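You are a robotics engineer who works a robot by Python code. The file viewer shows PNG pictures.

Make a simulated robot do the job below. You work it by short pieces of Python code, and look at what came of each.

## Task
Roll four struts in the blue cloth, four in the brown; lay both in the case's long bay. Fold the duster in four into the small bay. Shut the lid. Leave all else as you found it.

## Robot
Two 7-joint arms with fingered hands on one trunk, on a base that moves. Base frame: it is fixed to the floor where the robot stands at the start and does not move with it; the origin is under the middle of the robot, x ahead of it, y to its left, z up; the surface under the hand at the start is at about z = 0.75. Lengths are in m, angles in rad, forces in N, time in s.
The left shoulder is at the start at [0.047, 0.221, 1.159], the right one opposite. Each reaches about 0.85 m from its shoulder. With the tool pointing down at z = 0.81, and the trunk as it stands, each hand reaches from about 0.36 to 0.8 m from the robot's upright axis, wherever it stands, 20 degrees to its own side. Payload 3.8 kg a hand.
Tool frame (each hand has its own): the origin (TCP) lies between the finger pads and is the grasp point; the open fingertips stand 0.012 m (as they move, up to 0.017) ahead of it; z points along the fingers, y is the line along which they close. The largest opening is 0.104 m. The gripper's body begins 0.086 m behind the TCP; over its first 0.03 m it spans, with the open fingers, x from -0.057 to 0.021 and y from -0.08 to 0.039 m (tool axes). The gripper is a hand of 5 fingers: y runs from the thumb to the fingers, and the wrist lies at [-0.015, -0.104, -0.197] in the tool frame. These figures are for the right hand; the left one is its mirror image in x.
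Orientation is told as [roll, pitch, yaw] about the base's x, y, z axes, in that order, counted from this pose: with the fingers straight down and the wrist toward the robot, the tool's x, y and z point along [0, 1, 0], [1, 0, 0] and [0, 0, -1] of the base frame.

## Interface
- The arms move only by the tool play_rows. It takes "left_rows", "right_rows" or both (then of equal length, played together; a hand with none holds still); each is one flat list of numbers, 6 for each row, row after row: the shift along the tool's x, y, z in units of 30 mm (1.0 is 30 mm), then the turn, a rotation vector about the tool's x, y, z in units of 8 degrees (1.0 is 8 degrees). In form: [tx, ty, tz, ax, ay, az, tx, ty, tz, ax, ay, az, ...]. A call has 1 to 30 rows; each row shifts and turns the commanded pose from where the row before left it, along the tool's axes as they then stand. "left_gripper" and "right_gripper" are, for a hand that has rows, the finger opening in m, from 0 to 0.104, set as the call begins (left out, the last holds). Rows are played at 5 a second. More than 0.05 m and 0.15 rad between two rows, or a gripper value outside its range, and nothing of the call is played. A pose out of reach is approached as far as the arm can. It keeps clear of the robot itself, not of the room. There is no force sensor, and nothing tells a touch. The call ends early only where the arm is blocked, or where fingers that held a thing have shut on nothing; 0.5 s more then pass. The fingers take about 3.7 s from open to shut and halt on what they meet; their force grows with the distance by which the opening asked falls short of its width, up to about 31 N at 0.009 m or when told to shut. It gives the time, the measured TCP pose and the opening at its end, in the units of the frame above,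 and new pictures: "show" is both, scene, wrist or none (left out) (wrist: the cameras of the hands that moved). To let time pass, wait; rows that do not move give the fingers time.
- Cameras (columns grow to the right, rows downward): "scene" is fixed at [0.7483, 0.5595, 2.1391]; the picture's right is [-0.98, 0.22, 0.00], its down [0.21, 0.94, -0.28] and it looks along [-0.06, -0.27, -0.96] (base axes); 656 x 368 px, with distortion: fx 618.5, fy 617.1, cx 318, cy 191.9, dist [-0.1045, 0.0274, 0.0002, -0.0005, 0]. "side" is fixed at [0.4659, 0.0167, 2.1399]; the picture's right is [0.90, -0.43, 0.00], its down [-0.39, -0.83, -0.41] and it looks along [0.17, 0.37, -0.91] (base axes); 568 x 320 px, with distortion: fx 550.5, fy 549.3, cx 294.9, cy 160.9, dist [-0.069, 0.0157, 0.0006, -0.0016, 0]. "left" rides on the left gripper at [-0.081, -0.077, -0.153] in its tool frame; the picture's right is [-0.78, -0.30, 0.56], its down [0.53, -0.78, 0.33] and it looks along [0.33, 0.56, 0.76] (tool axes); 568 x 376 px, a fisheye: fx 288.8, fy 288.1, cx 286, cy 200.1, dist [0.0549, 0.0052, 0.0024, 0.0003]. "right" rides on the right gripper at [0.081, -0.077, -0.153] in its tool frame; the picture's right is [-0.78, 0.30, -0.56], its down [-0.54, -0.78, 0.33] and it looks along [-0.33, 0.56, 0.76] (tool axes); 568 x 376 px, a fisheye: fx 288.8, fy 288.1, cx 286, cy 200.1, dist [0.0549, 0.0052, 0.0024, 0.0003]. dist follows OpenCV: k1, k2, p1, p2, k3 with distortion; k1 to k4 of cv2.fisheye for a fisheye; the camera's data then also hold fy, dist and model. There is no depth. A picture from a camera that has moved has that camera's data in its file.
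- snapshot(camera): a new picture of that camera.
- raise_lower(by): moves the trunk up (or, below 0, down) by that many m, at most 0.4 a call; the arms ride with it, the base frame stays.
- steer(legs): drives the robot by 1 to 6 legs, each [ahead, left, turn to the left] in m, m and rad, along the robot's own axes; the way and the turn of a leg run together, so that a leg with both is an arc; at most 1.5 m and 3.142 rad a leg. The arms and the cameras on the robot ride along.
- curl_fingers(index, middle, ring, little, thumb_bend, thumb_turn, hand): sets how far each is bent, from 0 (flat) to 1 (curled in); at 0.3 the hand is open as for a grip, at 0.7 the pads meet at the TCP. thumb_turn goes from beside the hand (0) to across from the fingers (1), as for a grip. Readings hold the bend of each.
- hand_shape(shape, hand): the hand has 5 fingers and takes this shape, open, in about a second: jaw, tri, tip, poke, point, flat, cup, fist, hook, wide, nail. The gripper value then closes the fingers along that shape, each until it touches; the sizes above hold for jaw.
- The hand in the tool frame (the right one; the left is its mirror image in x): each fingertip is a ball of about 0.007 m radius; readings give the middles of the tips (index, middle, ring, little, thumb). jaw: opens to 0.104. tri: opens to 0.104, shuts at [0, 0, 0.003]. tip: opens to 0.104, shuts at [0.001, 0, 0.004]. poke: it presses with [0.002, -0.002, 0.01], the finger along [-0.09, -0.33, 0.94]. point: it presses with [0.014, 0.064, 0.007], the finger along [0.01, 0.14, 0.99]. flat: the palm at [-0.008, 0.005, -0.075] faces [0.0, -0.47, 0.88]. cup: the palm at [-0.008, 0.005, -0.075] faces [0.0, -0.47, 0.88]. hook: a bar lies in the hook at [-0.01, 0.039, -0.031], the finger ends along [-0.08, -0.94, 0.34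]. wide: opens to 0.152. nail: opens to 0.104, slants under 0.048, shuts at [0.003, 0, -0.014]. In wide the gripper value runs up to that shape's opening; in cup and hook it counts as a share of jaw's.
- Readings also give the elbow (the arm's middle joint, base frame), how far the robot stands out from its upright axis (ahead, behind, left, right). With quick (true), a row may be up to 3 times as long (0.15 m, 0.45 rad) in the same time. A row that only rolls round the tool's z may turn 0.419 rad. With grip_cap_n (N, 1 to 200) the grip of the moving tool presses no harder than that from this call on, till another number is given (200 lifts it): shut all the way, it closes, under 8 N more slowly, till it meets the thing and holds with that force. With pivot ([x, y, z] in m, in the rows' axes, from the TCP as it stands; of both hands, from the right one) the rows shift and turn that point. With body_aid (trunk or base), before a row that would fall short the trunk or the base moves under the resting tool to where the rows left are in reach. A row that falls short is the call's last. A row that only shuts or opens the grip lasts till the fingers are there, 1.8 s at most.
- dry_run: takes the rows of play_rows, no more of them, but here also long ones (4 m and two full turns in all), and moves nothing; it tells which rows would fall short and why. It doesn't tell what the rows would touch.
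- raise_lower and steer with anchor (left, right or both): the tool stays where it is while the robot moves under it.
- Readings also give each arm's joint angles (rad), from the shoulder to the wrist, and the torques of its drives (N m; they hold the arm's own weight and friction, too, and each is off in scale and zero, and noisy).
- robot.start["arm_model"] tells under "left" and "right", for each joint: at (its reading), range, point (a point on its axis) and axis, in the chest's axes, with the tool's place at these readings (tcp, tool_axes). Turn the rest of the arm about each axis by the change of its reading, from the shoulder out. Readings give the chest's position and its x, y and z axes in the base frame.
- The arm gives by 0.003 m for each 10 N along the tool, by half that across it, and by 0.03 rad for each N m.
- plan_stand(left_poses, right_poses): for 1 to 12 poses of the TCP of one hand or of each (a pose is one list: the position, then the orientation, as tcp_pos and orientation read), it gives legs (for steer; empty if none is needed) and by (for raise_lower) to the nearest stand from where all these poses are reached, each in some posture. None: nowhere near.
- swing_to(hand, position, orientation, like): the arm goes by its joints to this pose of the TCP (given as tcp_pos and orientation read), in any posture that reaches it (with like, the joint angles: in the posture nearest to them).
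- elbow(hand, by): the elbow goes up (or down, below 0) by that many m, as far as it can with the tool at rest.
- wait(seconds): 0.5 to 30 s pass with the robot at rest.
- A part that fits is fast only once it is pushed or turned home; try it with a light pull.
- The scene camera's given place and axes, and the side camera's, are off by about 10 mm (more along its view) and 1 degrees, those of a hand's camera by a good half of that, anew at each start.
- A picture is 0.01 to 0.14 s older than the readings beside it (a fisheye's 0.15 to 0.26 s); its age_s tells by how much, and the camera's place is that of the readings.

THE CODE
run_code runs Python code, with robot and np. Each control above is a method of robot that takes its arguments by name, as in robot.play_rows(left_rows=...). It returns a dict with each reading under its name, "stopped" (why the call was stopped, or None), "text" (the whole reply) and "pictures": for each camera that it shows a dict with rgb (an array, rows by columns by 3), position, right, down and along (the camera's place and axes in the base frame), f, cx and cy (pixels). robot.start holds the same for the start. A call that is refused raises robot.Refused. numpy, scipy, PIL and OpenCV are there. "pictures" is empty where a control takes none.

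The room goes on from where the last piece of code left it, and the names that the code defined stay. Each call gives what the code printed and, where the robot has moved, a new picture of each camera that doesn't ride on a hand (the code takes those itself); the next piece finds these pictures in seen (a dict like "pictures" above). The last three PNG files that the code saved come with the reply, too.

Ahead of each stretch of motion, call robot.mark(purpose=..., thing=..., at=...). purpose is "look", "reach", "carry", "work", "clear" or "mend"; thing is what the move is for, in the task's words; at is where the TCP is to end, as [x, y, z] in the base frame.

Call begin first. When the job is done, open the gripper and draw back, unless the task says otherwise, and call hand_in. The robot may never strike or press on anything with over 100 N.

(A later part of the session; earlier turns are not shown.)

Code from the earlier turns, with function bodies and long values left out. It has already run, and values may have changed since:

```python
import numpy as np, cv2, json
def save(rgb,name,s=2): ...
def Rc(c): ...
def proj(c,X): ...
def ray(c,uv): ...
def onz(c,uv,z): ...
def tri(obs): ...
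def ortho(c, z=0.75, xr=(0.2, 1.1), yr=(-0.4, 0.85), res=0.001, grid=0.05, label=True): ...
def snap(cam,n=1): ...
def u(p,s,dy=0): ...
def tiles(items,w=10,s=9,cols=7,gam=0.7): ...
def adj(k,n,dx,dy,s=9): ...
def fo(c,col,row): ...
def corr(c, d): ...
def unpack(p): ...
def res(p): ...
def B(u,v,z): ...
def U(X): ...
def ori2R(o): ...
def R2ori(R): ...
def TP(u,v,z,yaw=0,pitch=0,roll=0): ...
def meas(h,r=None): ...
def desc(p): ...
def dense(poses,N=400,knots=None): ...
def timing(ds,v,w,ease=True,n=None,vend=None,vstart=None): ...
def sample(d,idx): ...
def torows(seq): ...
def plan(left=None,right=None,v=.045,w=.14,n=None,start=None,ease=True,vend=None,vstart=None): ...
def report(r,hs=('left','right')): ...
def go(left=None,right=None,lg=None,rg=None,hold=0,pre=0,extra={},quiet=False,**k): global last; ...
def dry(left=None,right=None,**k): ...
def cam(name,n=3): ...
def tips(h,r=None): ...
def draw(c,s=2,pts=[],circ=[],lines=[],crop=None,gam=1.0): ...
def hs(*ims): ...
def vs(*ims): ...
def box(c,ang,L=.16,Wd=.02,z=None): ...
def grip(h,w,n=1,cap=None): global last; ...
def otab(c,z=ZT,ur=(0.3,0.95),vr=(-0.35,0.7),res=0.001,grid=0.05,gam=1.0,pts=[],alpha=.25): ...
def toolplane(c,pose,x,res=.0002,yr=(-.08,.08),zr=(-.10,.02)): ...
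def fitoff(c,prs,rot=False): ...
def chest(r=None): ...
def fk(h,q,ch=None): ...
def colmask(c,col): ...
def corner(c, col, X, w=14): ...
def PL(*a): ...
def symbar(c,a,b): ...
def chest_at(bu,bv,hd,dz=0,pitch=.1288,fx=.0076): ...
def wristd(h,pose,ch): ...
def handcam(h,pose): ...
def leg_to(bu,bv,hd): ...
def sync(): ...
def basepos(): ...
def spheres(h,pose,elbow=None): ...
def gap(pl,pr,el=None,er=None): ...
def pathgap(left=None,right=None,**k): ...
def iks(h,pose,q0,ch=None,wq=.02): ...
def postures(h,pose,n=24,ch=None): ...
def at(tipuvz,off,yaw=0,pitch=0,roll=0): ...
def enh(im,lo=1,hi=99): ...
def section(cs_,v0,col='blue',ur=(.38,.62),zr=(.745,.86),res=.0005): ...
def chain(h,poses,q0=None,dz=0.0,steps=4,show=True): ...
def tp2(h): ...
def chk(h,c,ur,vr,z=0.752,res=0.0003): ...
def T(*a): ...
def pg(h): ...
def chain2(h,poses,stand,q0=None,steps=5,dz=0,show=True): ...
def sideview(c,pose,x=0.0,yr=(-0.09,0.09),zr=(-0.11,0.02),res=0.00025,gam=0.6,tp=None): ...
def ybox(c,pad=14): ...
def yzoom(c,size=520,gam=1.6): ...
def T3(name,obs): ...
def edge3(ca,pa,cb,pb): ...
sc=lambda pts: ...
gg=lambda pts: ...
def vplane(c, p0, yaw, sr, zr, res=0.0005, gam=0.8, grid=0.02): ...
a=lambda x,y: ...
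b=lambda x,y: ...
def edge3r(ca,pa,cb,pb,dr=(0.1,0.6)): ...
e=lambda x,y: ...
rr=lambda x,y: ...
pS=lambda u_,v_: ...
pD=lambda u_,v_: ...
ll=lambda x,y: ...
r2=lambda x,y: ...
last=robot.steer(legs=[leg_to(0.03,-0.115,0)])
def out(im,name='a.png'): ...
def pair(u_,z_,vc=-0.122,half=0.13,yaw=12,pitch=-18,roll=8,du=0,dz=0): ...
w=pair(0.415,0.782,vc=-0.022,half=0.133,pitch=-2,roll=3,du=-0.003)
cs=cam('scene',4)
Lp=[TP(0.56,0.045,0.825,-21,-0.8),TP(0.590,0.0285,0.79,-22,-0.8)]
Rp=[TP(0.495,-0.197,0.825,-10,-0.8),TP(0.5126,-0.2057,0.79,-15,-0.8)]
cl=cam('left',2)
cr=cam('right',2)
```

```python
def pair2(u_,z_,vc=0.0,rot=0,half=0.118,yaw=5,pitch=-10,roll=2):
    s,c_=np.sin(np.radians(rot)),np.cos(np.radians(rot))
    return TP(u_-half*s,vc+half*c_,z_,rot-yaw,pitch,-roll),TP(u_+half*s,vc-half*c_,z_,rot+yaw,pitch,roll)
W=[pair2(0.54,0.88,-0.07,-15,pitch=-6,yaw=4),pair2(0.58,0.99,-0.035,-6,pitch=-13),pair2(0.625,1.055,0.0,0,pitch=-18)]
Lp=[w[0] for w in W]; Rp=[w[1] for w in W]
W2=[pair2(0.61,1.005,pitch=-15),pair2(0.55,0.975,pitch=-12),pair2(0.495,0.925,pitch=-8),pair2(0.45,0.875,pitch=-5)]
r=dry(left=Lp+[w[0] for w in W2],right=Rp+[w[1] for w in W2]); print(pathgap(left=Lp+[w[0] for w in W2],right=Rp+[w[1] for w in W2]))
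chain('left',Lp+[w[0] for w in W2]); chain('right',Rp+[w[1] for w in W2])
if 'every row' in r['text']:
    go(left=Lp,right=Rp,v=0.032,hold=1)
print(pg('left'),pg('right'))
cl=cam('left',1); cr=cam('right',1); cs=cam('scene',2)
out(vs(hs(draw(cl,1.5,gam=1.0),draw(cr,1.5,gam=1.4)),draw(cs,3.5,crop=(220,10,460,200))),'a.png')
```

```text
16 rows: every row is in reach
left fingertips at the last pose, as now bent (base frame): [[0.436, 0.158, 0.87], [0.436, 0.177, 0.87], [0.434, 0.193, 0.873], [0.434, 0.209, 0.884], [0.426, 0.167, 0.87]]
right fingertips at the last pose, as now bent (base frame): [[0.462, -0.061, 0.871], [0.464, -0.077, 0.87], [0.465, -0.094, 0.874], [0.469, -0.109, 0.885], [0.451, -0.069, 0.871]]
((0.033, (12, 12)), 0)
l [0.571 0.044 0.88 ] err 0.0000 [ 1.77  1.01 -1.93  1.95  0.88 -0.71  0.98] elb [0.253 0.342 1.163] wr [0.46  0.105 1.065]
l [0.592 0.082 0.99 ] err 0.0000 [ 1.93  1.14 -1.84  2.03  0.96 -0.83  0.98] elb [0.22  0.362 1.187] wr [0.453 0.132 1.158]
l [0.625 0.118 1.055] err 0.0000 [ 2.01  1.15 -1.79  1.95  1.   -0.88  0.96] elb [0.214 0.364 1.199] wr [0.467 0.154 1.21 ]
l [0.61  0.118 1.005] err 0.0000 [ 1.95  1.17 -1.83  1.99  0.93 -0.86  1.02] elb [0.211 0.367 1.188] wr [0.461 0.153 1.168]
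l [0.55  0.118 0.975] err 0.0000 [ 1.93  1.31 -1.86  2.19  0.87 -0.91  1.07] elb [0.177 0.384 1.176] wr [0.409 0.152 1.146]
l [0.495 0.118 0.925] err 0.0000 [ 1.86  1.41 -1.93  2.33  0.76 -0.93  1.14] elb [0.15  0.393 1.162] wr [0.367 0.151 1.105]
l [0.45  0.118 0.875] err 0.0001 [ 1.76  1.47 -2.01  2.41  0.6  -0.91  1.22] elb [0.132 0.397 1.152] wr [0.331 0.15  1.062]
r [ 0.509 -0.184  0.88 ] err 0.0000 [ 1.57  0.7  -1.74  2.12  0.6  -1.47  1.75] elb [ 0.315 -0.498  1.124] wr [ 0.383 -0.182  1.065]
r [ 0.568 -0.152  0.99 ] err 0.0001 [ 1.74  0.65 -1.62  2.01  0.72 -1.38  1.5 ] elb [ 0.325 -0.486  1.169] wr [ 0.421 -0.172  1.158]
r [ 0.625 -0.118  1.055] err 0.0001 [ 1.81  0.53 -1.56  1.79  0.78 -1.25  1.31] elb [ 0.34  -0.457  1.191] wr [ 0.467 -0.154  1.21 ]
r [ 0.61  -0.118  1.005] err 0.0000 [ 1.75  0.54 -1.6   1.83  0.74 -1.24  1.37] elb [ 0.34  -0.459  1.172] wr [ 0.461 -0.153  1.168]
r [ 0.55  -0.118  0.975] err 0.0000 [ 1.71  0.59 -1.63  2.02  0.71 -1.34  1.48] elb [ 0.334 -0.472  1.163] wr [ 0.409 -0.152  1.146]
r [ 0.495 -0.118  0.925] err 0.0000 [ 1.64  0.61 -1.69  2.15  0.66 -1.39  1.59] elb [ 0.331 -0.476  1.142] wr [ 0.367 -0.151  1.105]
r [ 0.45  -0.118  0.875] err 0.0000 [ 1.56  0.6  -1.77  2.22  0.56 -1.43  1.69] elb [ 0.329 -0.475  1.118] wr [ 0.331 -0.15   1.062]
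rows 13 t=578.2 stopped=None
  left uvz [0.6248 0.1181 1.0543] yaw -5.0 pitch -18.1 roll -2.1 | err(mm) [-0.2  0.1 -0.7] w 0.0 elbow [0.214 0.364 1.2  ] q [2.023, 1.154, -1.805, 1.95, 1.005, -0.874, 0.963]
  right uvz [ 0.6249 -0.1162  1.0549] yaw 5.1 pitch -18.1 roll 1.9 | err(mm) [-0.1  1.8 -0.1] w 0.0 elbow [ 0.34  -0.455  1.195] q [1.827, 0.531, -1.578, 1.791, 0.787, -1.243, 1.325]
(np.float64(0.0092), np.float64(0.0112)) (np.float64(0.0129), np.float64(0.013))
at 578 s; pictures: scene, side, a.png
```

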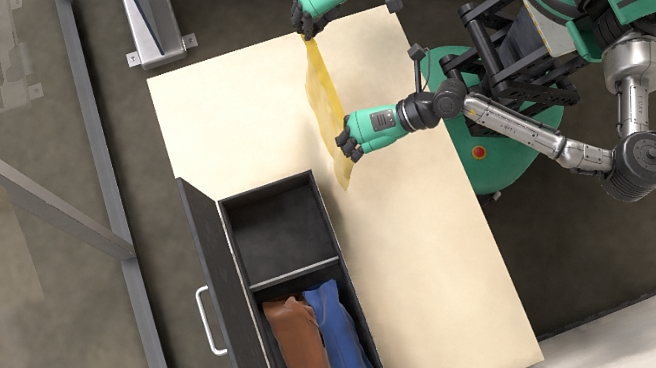

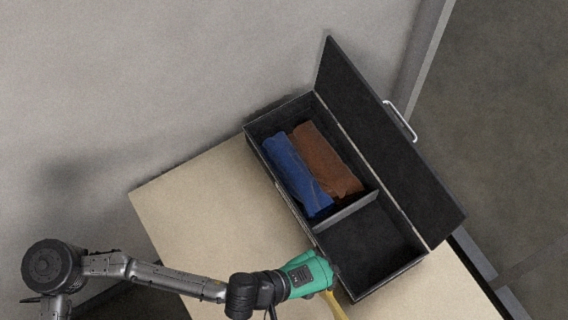

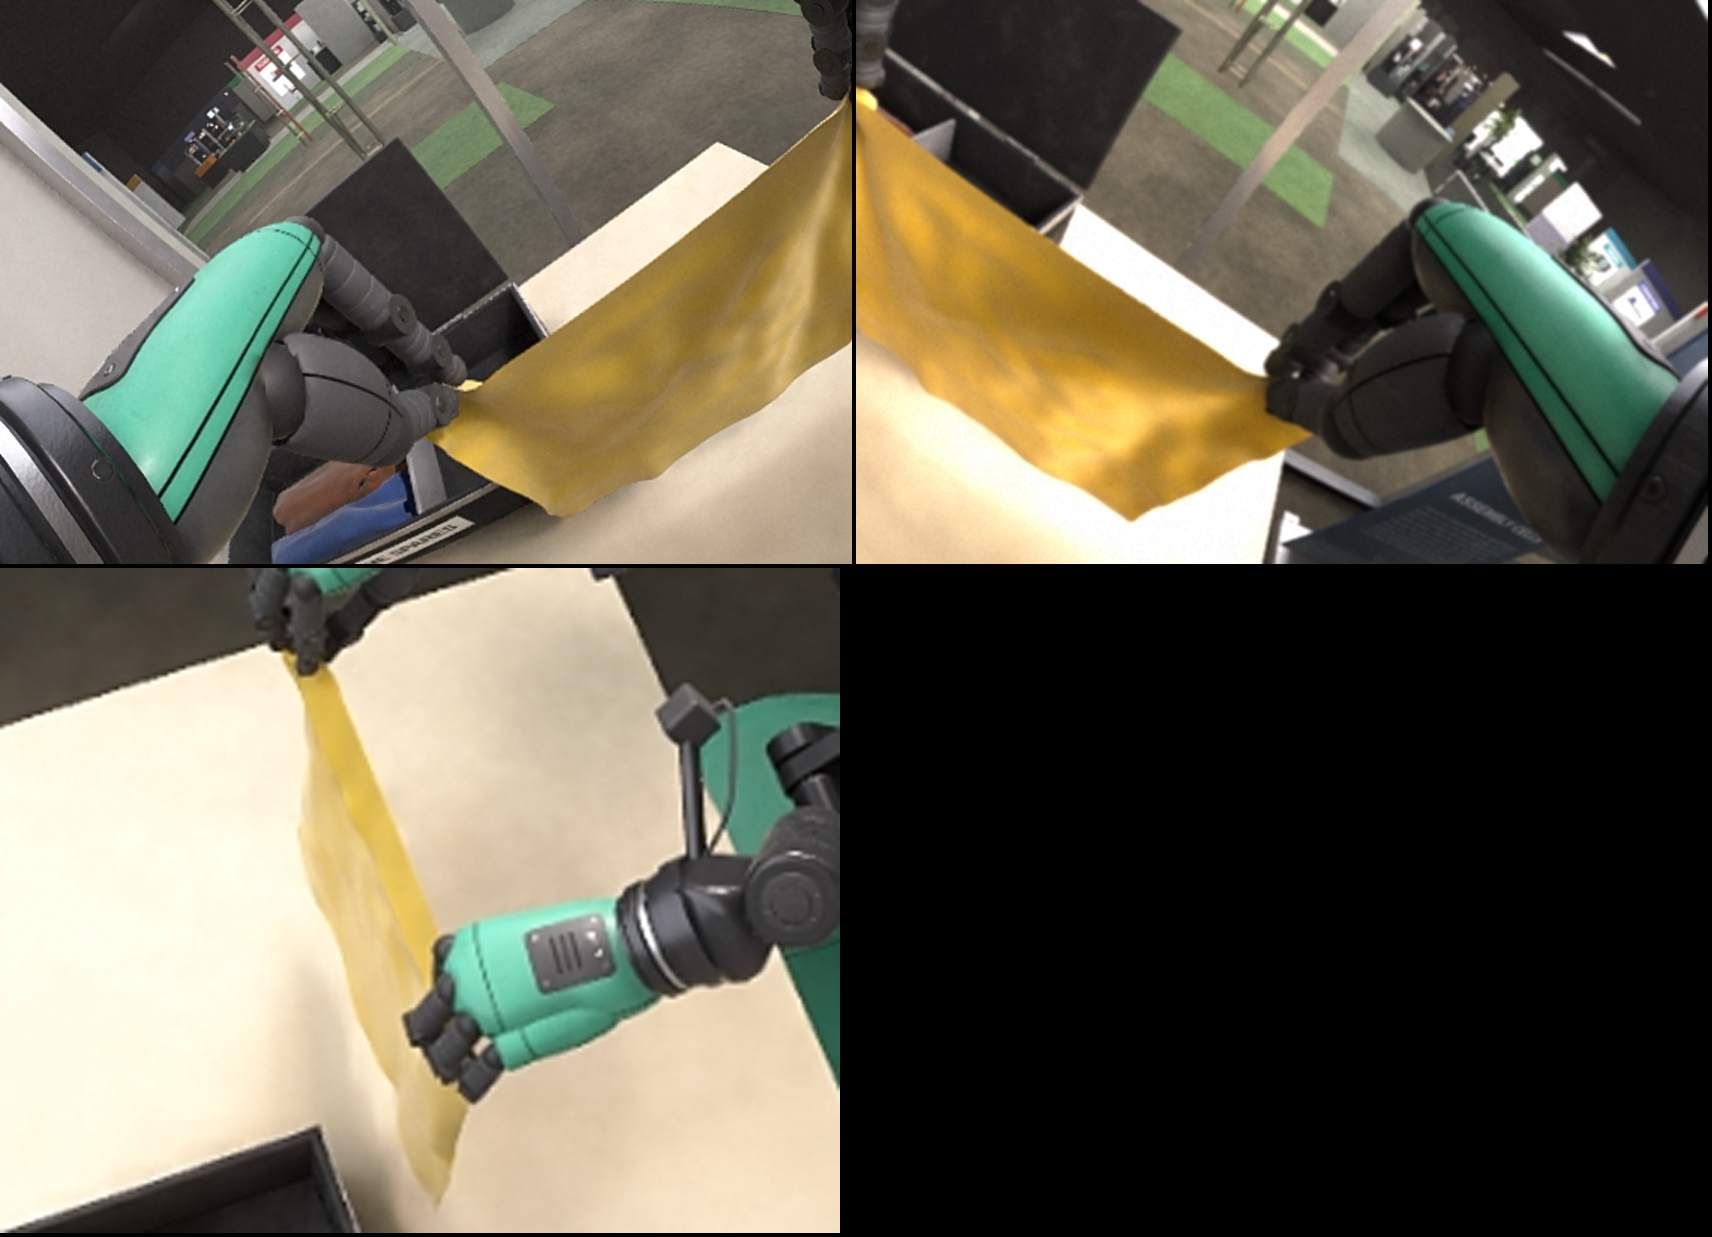

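```python
X1=T3('left bottom',[(cl,(552/1.5,516/1.5)),(cs,(220+437/3.5,10+637/3.5))]); X2=T3('right bottom',[(cr,(274/1.5,521/1.5)),(cs,(220+298/3.5,10+262/3.5))])
Lh=1.0546-(X1[2]+X2[2])/2; print('hang',Lh)
dz=float(np.clip(Lh-0.27,-0.015,0.015))
W2=[pair2(0.612,1.008+dz,pitch=-15),pair2(0.555,0.975+dz,pitch=-12),pair2(0.50,0.925+dz,pitch=-8),pair2(0.46,0.872+dz/2,pitch=-5)]
go(left=[w[0] for w in W2],right=[w[1] for w in W2],v=0.026)
print(pg('left'),pg('right'))
cl=cam('left',2); cr=cam('right',2); cs=cam('scene',4)
out(vs(hs(draw(cl,1.5,gam=1.0),draw(cr,1.5,gam=1.4)),hs(otab(cs,0.752,(0.42,0.68),(-0.2,0.2),0.0005,0.02,gam=1.5,alpha=.15),otab(cl,0.752,(0.42,0.68),(-0.2,0.2),0.0005,0.02,gam=1.2,alpha=.15))),'a.png')
```

```text
left bottom [0.6333 0.1546 0.8278] [[ 0.6 -2. ]
 [ 1.1  0.5]]
right bottom [ 0.6292 -0.1375  0.7915] [[ 0.9 -0. ]
 [ 0.3  0.4]]
hang 0.24492836247595973
rows 12 t=583.5 stopped=None
  left uvz [0.4599 0.1179 0.8636] yaw -4.8 pitch -4.9 roll -2.1 | err(mm) [-0.1 -0.1 -0.9] w 0.0 elbow [0.143 0.394 1.148] q [1.723, 1.429, -1.993, 2.37, 0.576, -0.894, 1.248]
  right uvz [ 0.4595 -0.1164  0.8639] yaw 4.9 pitch -5.1 roll 2.0 | err(mm) [-0.5  1.6 -0.6] w 0.0 elbow [ 0.33  -0.472  1.112] q [1.541, 0.592, -1.78, 2.182, 0.543, -1.401, 1.682]
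(np.float64(0.0092), np.float64(0.0112)) (np.float64(0.0139), np.float64(0.013))
at 584 s; pictures: scene, side, a.png
```

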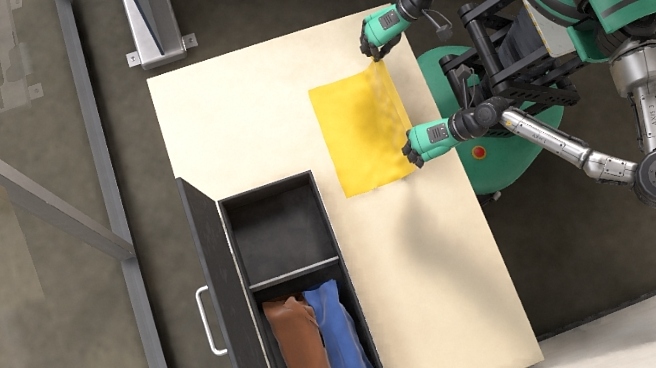

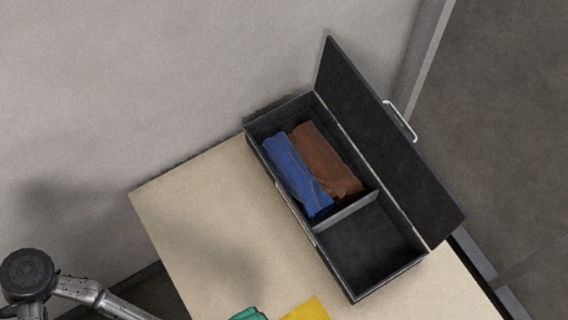

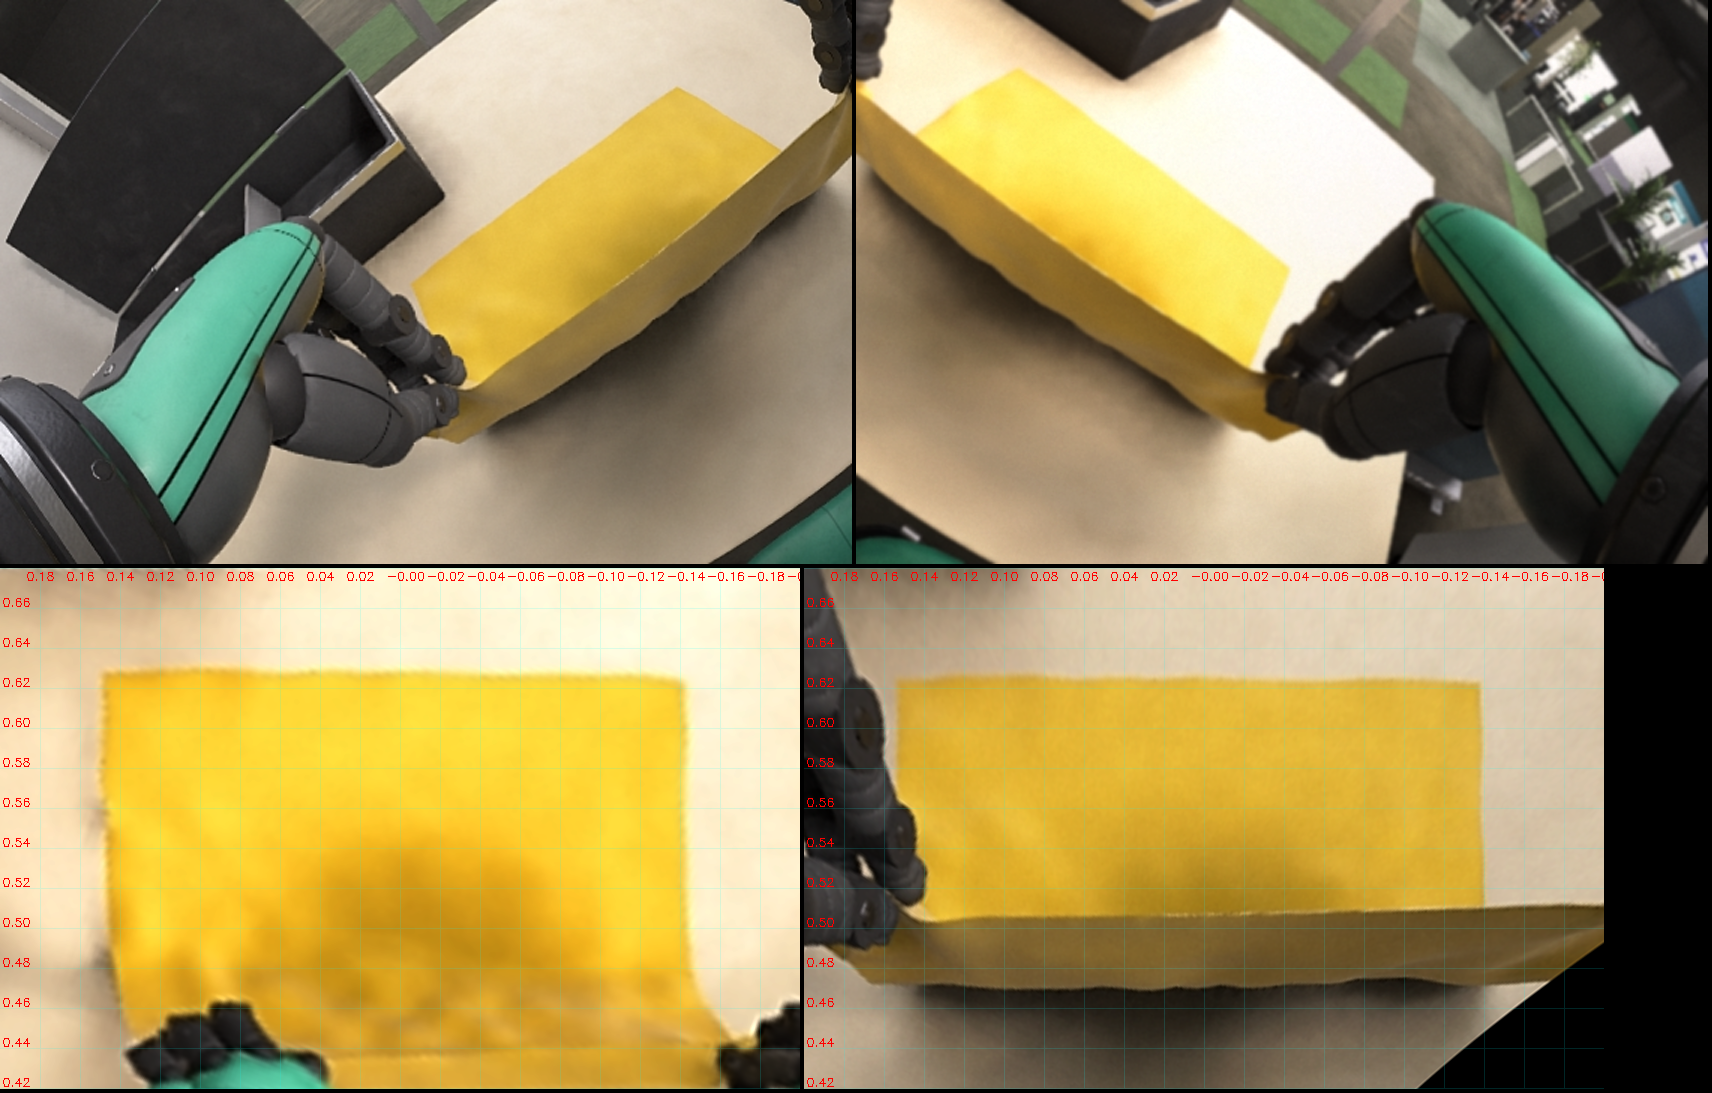

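```python
k=dict(vc=0.003,rot=-0.5,half=0.1185)
W3=[pair2(0.505,0.86,pitch=-6,**k),pair2(0.565,0.825,pitch=-8,**k),pair2(0.602,0.788,pitch=-6,**k),pair2(0.598,0.768,pitch=-4,**k)]
go(left=[w[0] for w in W3],right=[w[1] for w in W3],v=0.024)
print(pg('left'),pg('right'))
cl=cam('left',2); cr=cam('right',2); cs=cam('scene',4)
out(vs(hs(draw(cl,1.5,gam=1.0),draw(cr,1.5,gam=1.4)),hs(otab(cs,0.755,(0.42,0.68),(-0.2,0.2),0.0005,0.02,gam=1.5,alpha=.15),otab(cl,0.755,(0.42,0.68),(-0.2,0.2),0.0005,0.02,gam=1.2,alpha=.15))),'a.png')
```

```text
rows 9 t=586.0 stopped=None
  left uvz [0.5992 0.1209 0.7675] yaw -5.2 pitch -4.0 roll -1.8 | err(mm) [ 0.2 -0.6 -0.5] w 0.0 elbow [0.264 0.33  1.126] q [1.583, 0.946, -2.021, 1.677, 0.628, -0.59, 1.281]
  right uvz [ 0.597  -0.1139  0.7678] yaw 4.6 pitch -4.1 roll 2.0 | err(mm) [ 0.   1.6 -0.2] w 0.0 elbow [ 0.344 -0.419  1.079] q [1.428, 0.393, -1.824, 1.515, 0.553, -0.979, 1.501]
(np.float64(0.0092), np.float64(0.0112)) (np.float64(0.0139), np.float64(0.013))
at 586 s; pictures: scene, side, a.png
```

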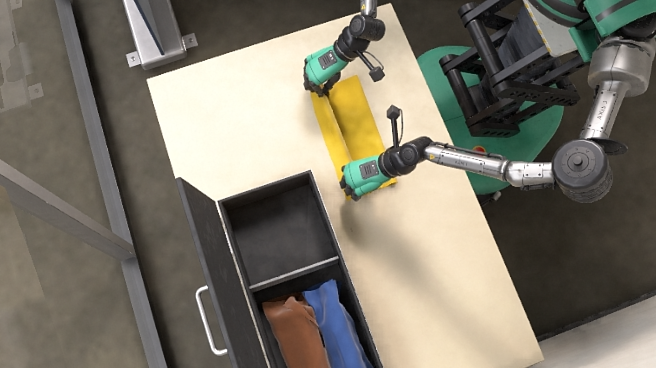

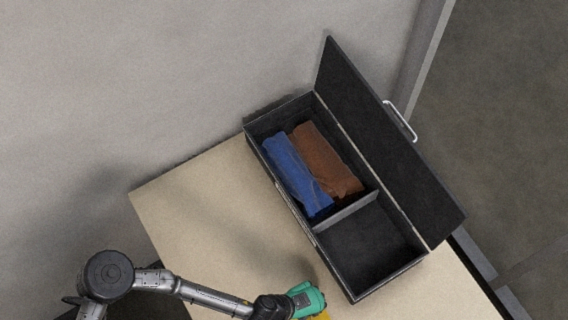

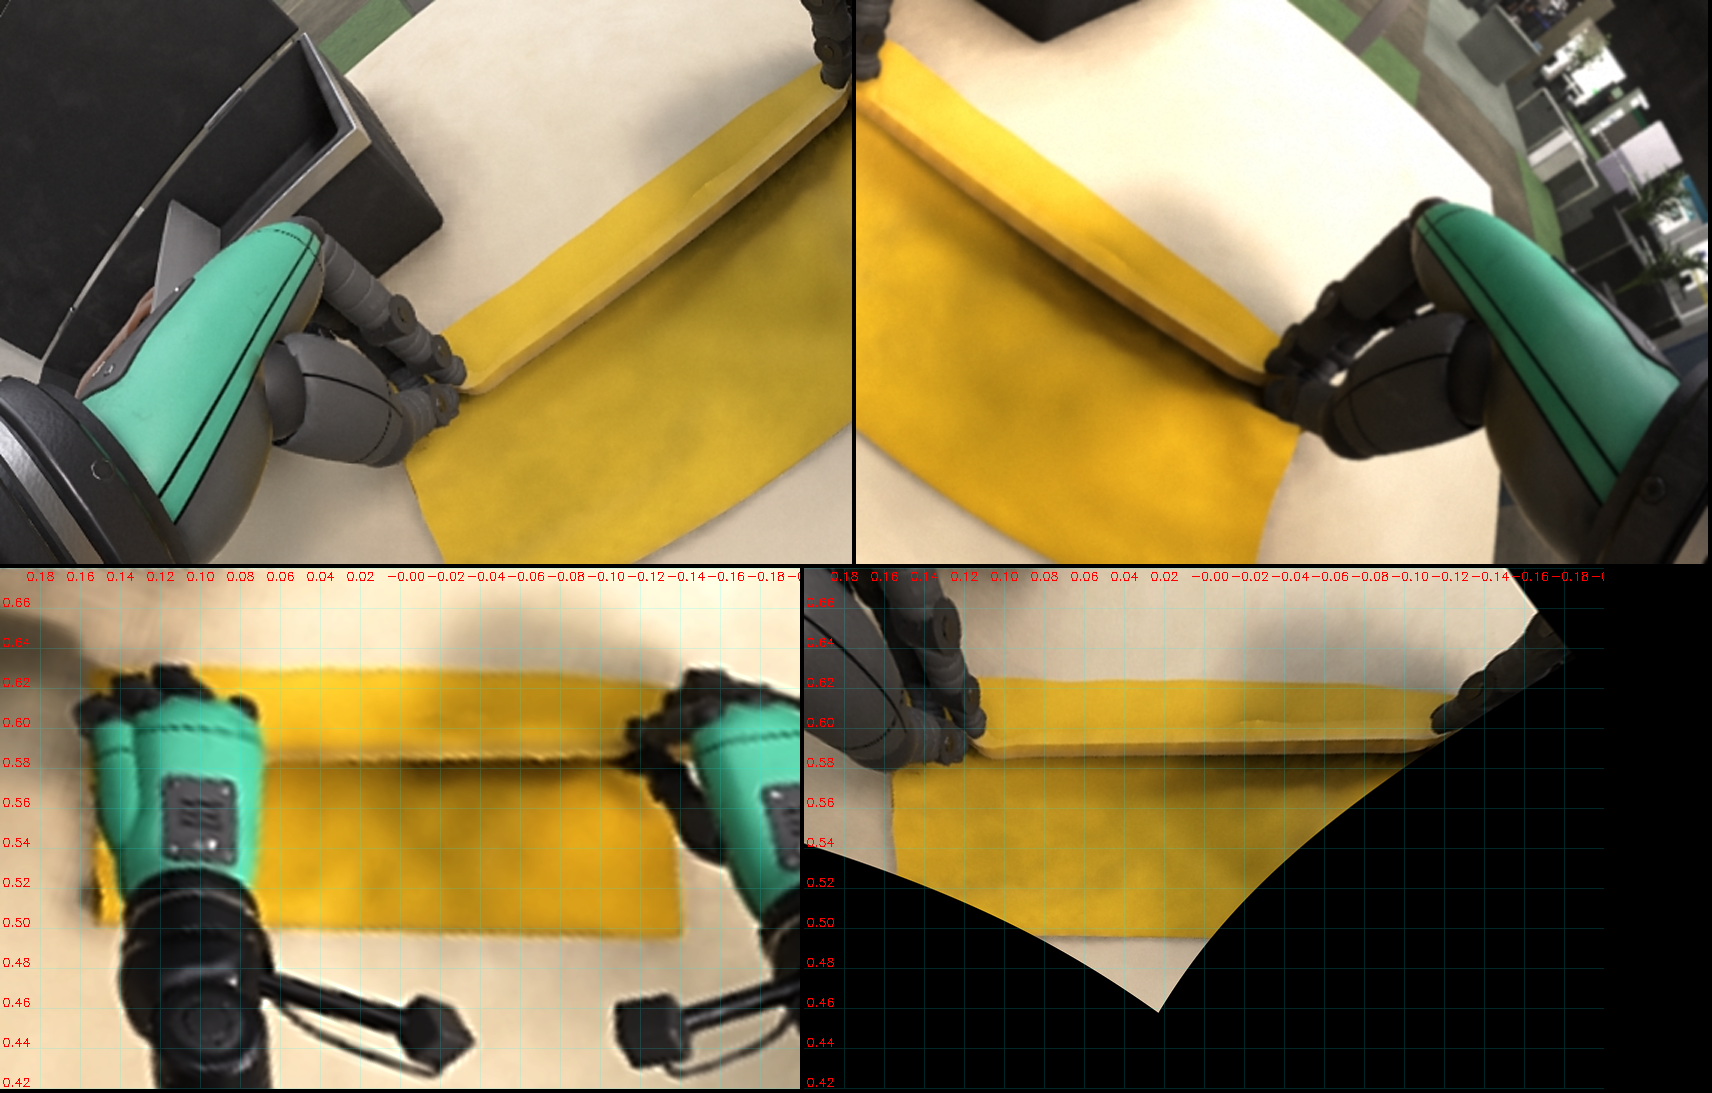

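```python
W=[pair2(0.568,0.792,pitch=-3,**k),pair2(0.574,0.775,pitch=-2,**k),pair2(0.581,0.7605,pitch=-0.8,**{**k,'roll':0})]
go(left=[w[0] for w in W],right=[w[1] for w in W],n=6)
cs=cam('scene',2); t1=otab(cs,0.755,(0.42,0.68),(-0.2,0.2),0.0005,0.02,gam=1.5,alpha=.15)
w=pair2(0.600,0.7605,pitch=-0.8,**{**k,'roll':0})
go(left=[w[0]],right=[w[1]],lg=0.036,rg=0.036,n=7)
robot.mark(purpose='clear',thing='duster',at=[float(x) for x in B(0.60,0.13,0.81)])
w=pair2(0.602,0.805,pitch=-1,**{**k,'roll':0})
go(left=[w[0]],right=[w[1]],n=4)
cl=cam('left',2); cr=cam('right',2); cs=cam('scene',4)
out(vs(hs(draw(cl,1.5,gam=1.0),draw(cr,1.5,gam=1.4)),hs(t1,otab(cs,0.755,(0.42,0.68),(-0.2,0.2),0.0005,0.02,gam=1.5,alpha=.15))),'a.png')
```

```text
rows 6 t=587.6 stopped=None
  left uvz [0.5816 0.1208 0.7617] yaw -5.4 pitch -0.9 roll -0.3 | err(mm) [-0.4 -0.7  1.2] w 0.0 elbow [0.265 0.331 1.129] q [1.614, 0.946, -2.059, 1.714, 0.681, -0.639, 1.25]
  right uvz [ 0.5793 -0.1136  0.762 ] yaw 4.4 pitch -0.9 roll 0.1 | err(mm) [-0.7  1.9  1.5] w 0.0 elbow [ 0.346 -0.414  1.08 ] q [1.442, 0.379, -1.84, 1.532, 0.618, -1.031, 1.478]
rows 7 t=589.5 stopped=None
  left uvz [0.6011 0.1215 0.7601] yaw -5.4 pitch -0.9 roll -0.2 | err(mm) [ 0.1 -0.  -0.4] w 0.0234 elbow [0.276 0.321 1.128] q [1.611, 0.899, -2.053, 1.63, 0.74, -0.611, 1.204]
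  right uvz [ 0.5987 -0.1138  0.7605] yaw 4.4 pitch -0.9 roll 0.0 | err(mm) [-0.3  1.7  0. ] w 0.0336 elbow [ 0.348 -0.406  1.079] q [1.436, 0.351, -1.824, 1.45, 0.646, -0.995, 1.426]
rows 4 t=590.9 stopped=None
  left uvz [0.6024 0.1213 0.8039] yaw -5.3 pitch -0.9 roll -0.2 | err(mm) [-0.6 -0.1 -1.1] w 0.0216 elbow [0.267 0.33  1.15 ] q [1.717, 0.942, -2.061, 1.707, 0.846, -0.668, 1.126]
  right uvz [ 0.6012 -0.1144  0.8046] yaw 4.4 pitch -0.9 roll 0.0 | err(mm) [ 0.3  1.1 -0.4] w 0.0366 elbow [ 0.35  -0.416  1.098] q [1.497, 0.387, -1.777, 1.525, 0.71, -1.063, 1.379]
at 591 s; pictures: scene, side, a.png
```

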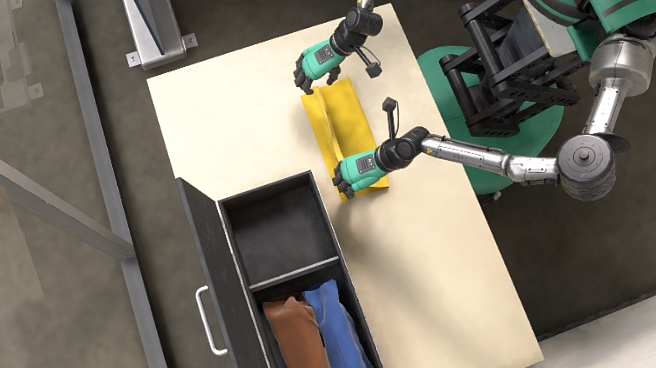

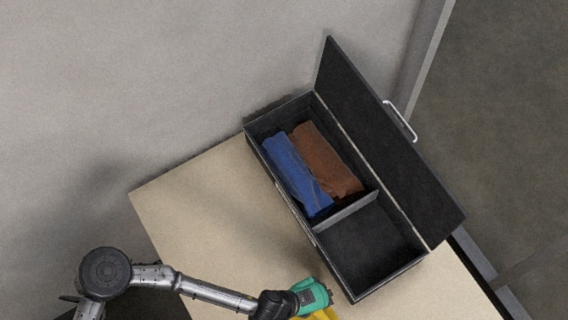

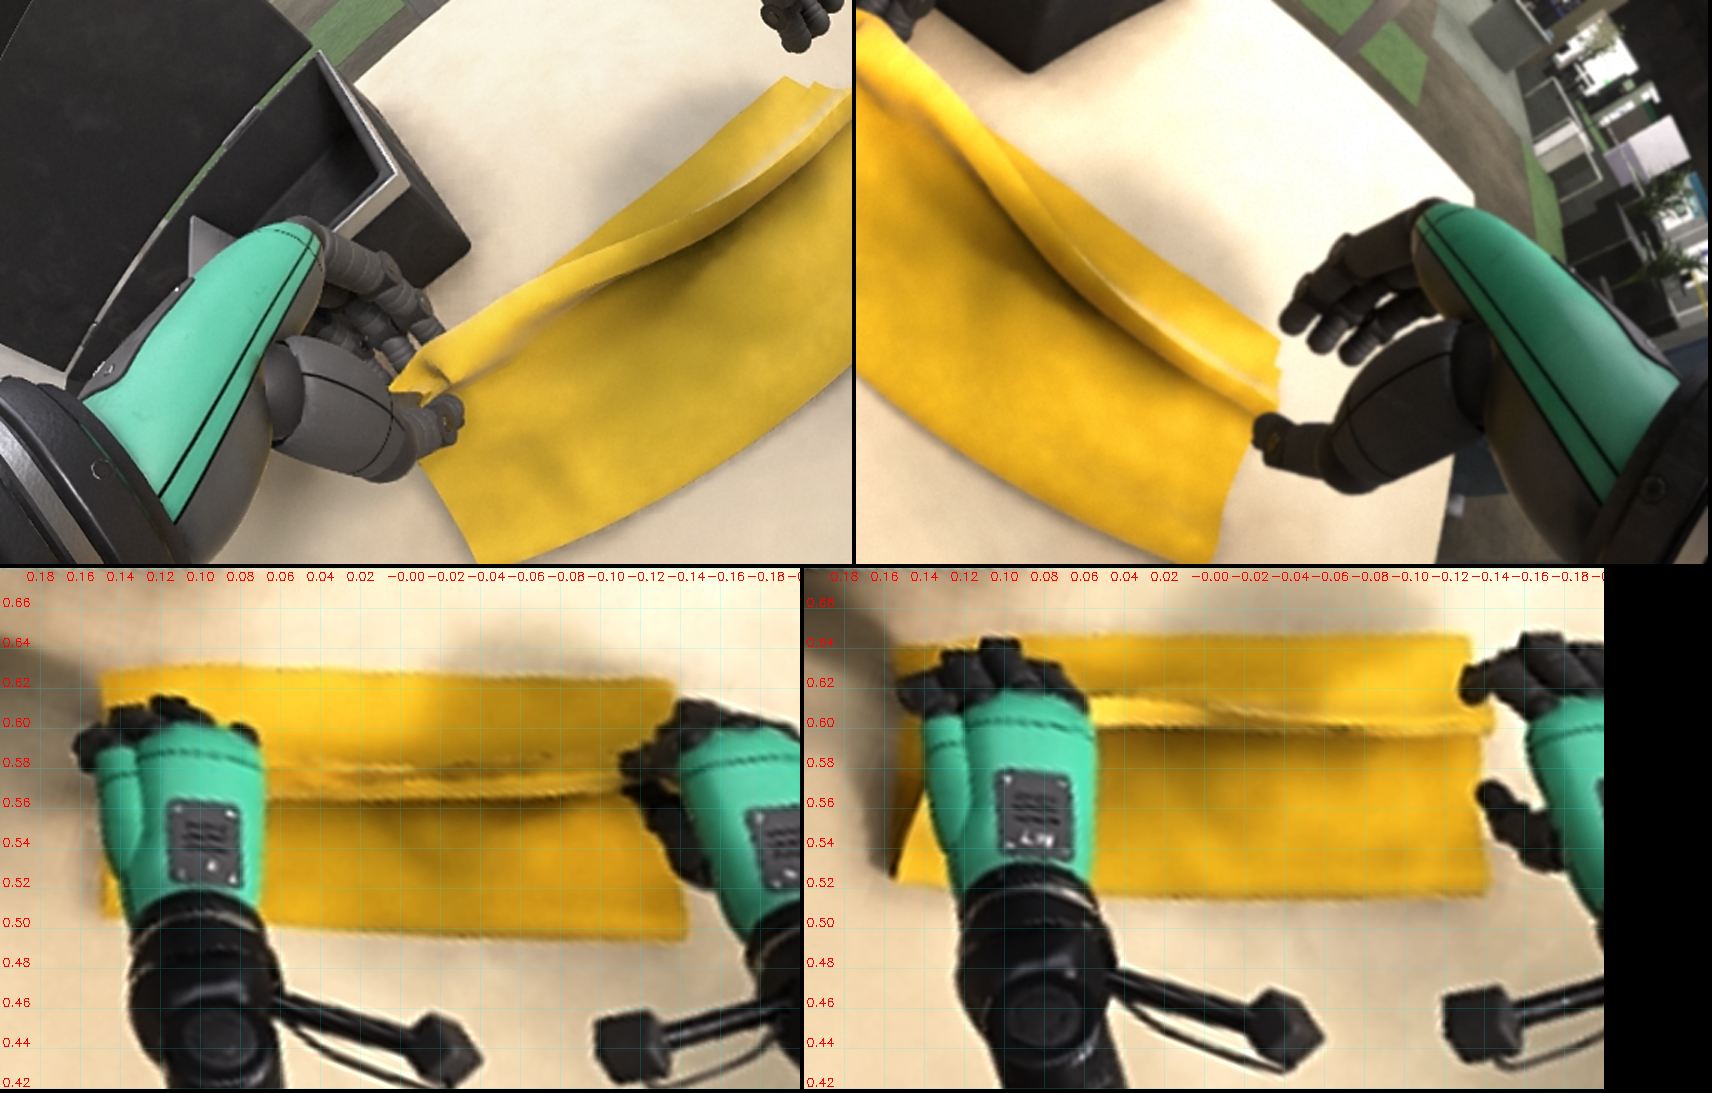

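```python
cl=cam('left',2); cr=cam('right',2); cs=cam('scene',3); cd=cam('side',3)
out(hs(draw(cl,1.6),draw(cr,1.6)),'a.png')
out(hs(otab(cs,0.753,(0.42,0.72),(-0.2,0.25),0.0006,0.05),otab(cd,0.753,(0.42,0.72),(-0.2,0.25),0.0006,0.05)),'b.png')
print(pg('left'),pg('right'))
print([np.round(U(t),3) for t in tips('left')])
print(last['text'][:1500])
```

```text
(np.float64(0.0357), np.float64(0.0305)) (np.float64(0.0512), np.float64(0.0507))
[array([0.623, 0.113, 0.801]), array([0.62 , 0.13 , 0.801]), array([0.619, 0.147, 0.804]), array([0.622, 0.163, 0.817]), array([0.589, 0.123, 0.801])]
time_s: 590.9
left_tcp_pos: [0.5857, 0.1859, 0.8039]
left_orientation: [-0.004, -0.015, 0.016]
left_gripper_width: 0.0216
left_shape: jaw
left_bend: [0.58, 0.63, 0.65, 0.65, 0.63, 1.0]
left_fingertips: [[-0.006, 0.0217, 0.0036], [0.0106, 0.0165, 0.003], [0.0271, 0.0143, -0.0003], [0.0431, 0.0157, -0.0131], [0.0002, -0.014, 0.0025]]
left_joint angles: [1.717, 0.942, -2.061, 1.707, 0.846, -0.668, 1.126]
left_joint torques: [13.84, -1.24, 7.45, -0.19, -0.42, 0.44, -0.04]
left_elbow: [0.2298, 0.3571, 1.1501]
right_tcp_pos: [0.6101, -0.0486, 0.8046]
right_orientation: [0.0, -0.016, 0.186]
right_gripper_width: 0.0366
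right_shape: jaw
right_bend: [0.56, 0.56, 0.56, 0.56, 0.55, 1.0]
right_fingertips: [[0.0063, 0.0254, 0.0036], [-0.0112, 0.0249, 0.0037], [-0.0274, 0.0262, 0.0009], [-0.0425, 0.028, -0.0121], [0.0, -0.0258, 0.003]]
right_joint angles: [1.497, 0.387, -1.777, 1.525, 0.71, -1.063, 1.379]
right_joint torques: [15.3, -1.04, 7.41, 1.41, -0.76, 0.16, 0.28]
right_elbow: [0.393, -0.3761, 1.0981]
left joints allow a turn about the tool's z of: [0.349, -2.618]
right joints allow a turn about the tool's z of: [1.571, -0.698]
trunk travel left (down, up): [-0.237, 0.219]
robot x, y, heading: [0.0406, -0.107, 0.118]
stands out: [0.64, 0.38, 0.52, 0.38]
chest position: [0.0475, -0.1077, 1.1648]
chest axes: [[0.986, 0.108, -0.1269], [-0.1089, 0.994, -0.0001], [0.1262, 0.0139, 0.9919]]
at 591 s; pictures: a.png, b.png
```

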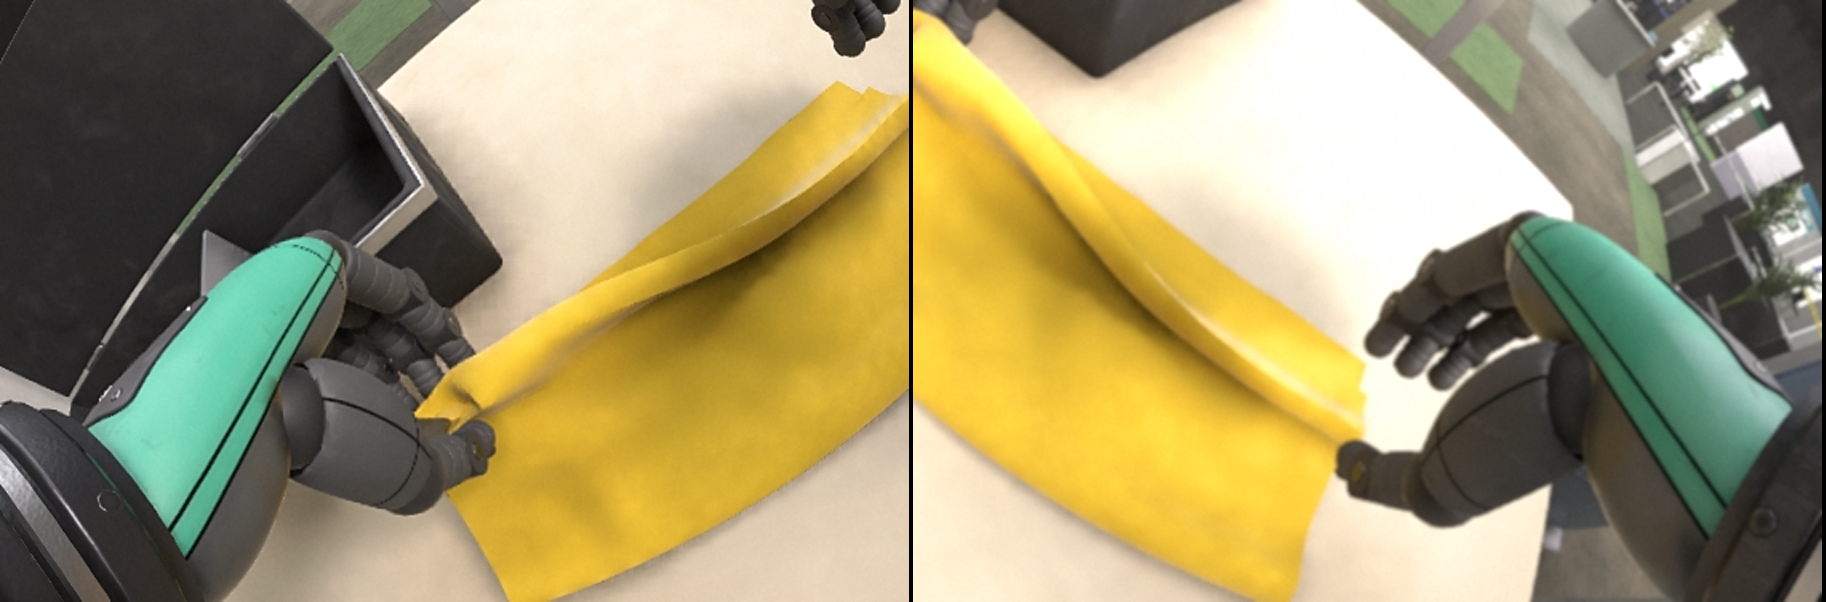

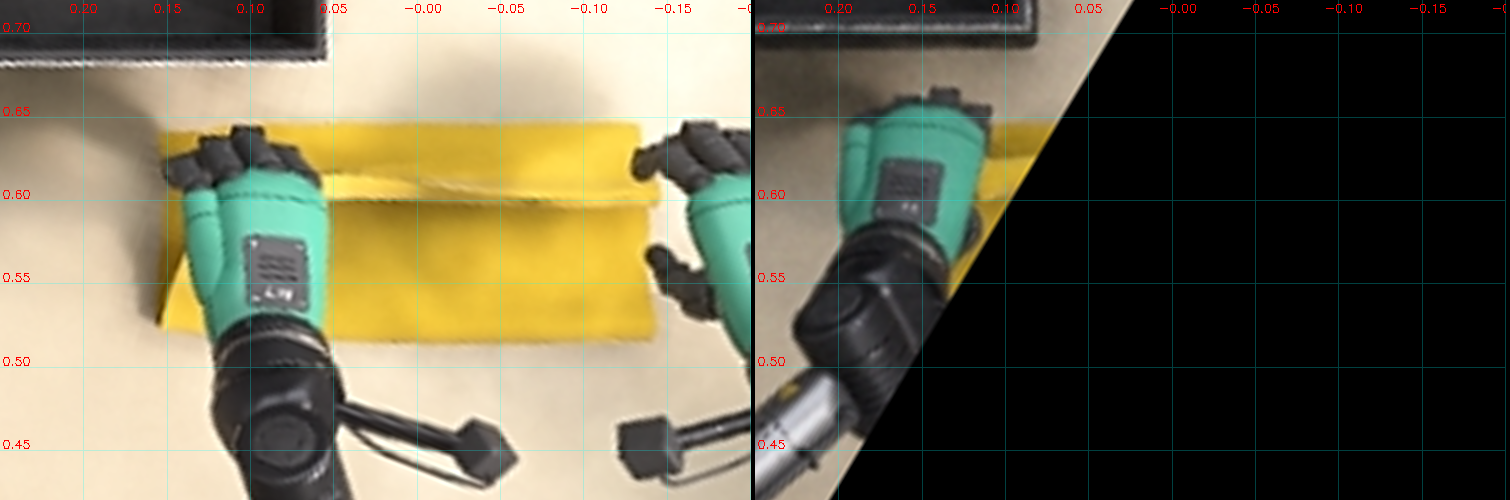

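```python
a=cv2.resize(cl['rgb'][190:330,210:400],None,fx=6,fy=6,interpolation=cv2.INTER_CUBIC)
b=cv2.resize(cl['rgb'][20:160,420:568],None,fx=5,fy=5,interpolation=cv2.INTER_CUBIC)
c_=cv2.resize(cr['rgb'][0:140,0:150],None,fx=5,fy=5,interpolation=cv2.INTER_CUBIC)
d_=cv2.resize(cr['rgb'][170:310,190:330],None,fx=5,fy=5,interpolation=cv2.INTER_CUBIC)
out(hs(a,b),'a.png'); out(hs(c_,d_),'b.png')
```

```text
at 591 s; pictures: a.png, b.png
```

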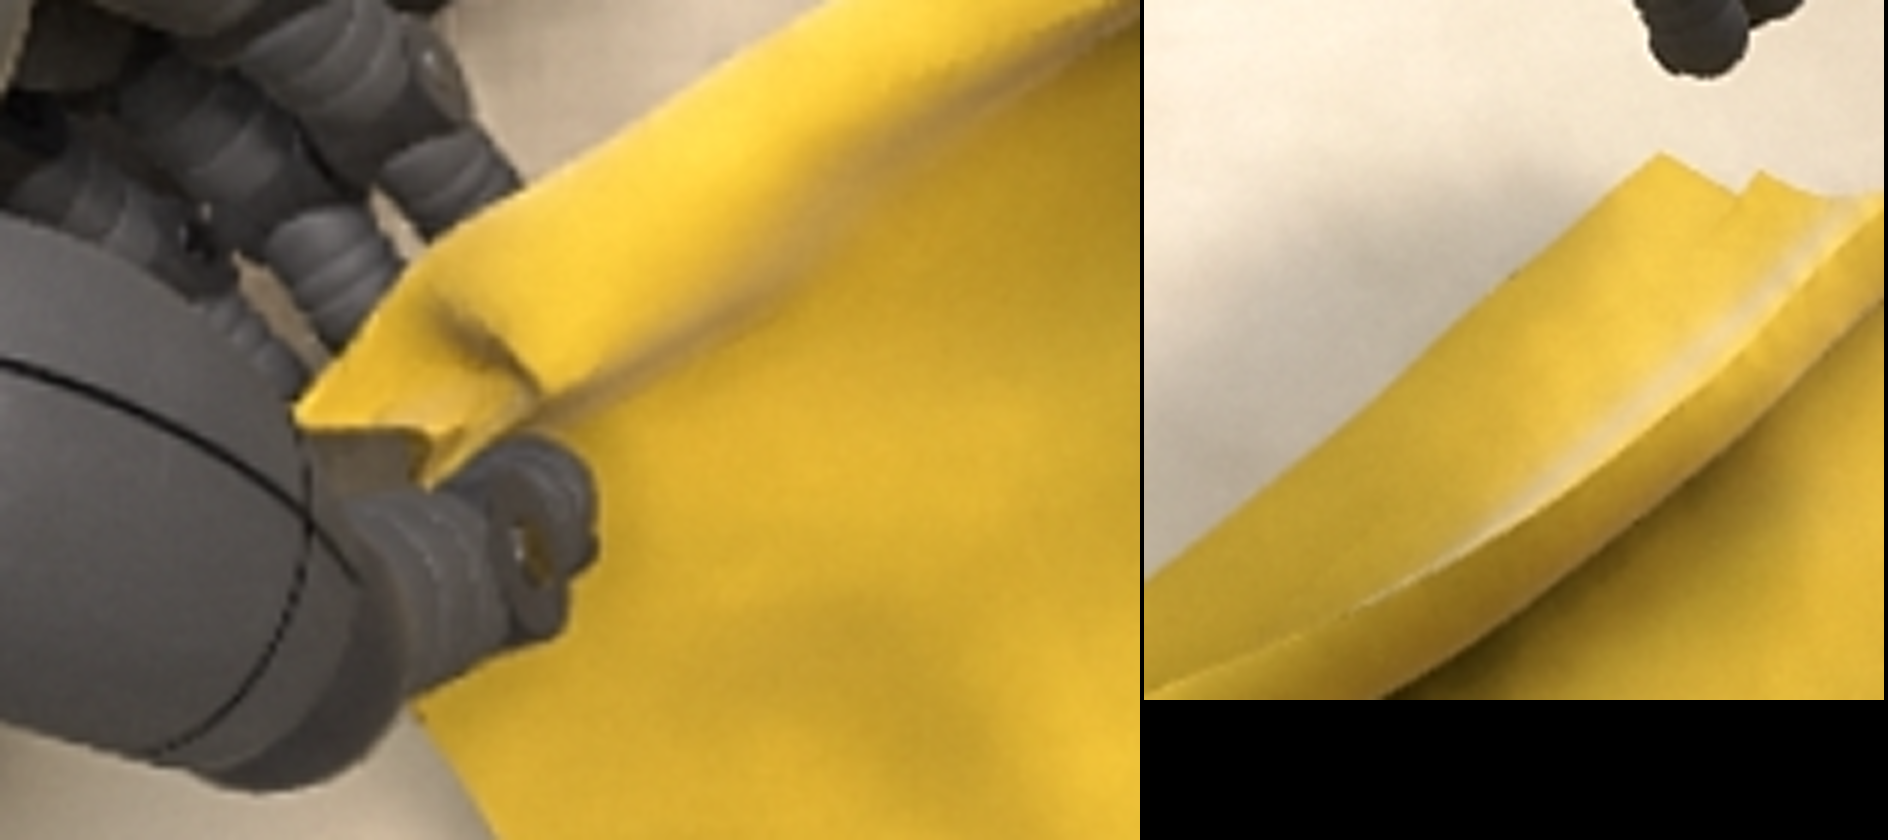

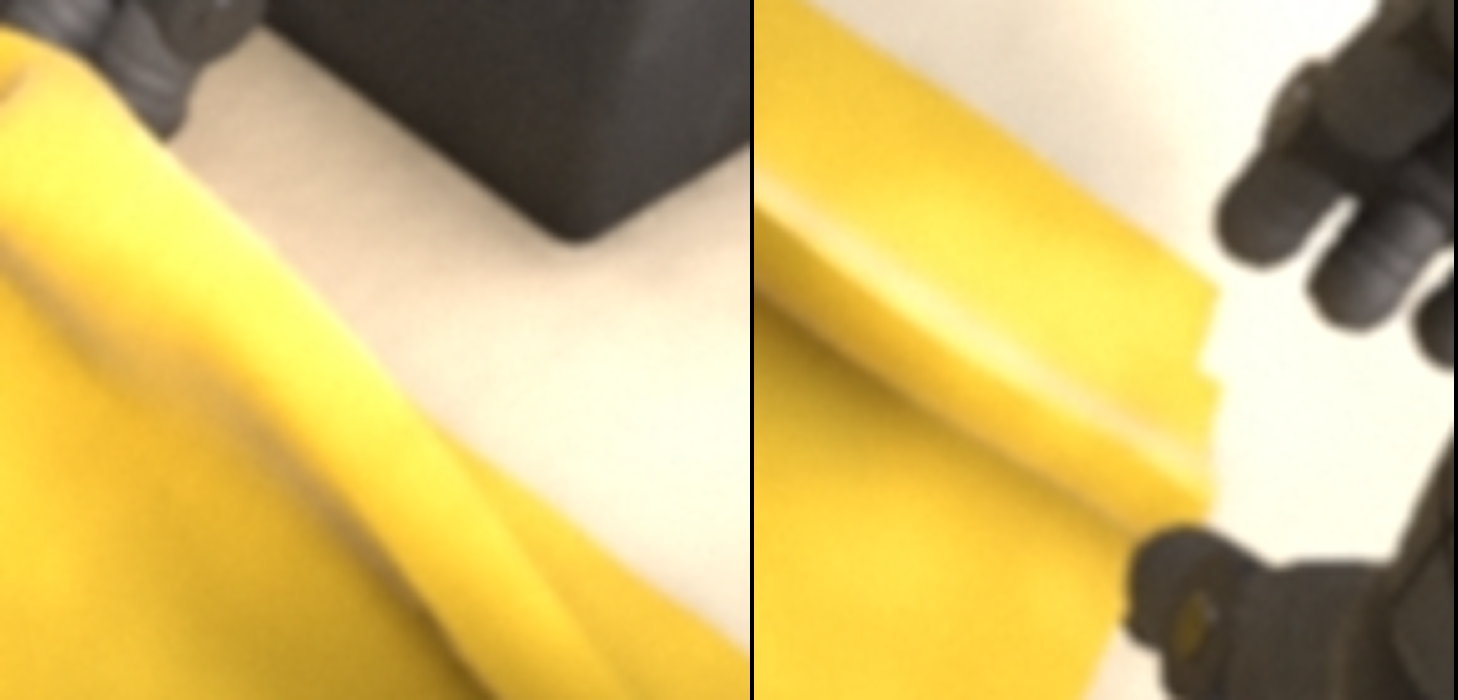

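```python
robot.mark(purpose='mend',thing='duster',at=list(B(0.604,0.121,0.792)))
go(left=[TP(0.604,0.121,0.792,-5.5,-0.8,0)],lg=0.056,n=5,hold=2)
print(pg('left'),last['left_bend'])
cl=cam('left',2); cr=cam('right',2); cs=cam('scene',2)
out(hs(draw(cl,1.6),draw(cr,1.6)),'a.png')
out(otab(cs,0.753,(0.42,0.72),(-0.2,0.25),0.0005,0.05),'b.png')
```

```text
rows 7 t=592.4 stopped=None
  left uvz [0.6043 0.1207 0.7914] yaw -5.3 pitch -0.9 roll -0.3 | err(mm) [ 0.3 -0.3 -0.6] w 0.0543 elbow [0.271 0.327 1.144] q [1.686, 0.923, -2.056, 1.677, 0.822, -0.649, 1.143]
(np.float64(0.0714), np.float64(0.0714)) [0.48, 0.49, 0.49, 0.48, 0.49, 1.0]
at 592 s; pictures: scene, side, a.png, b.png
```

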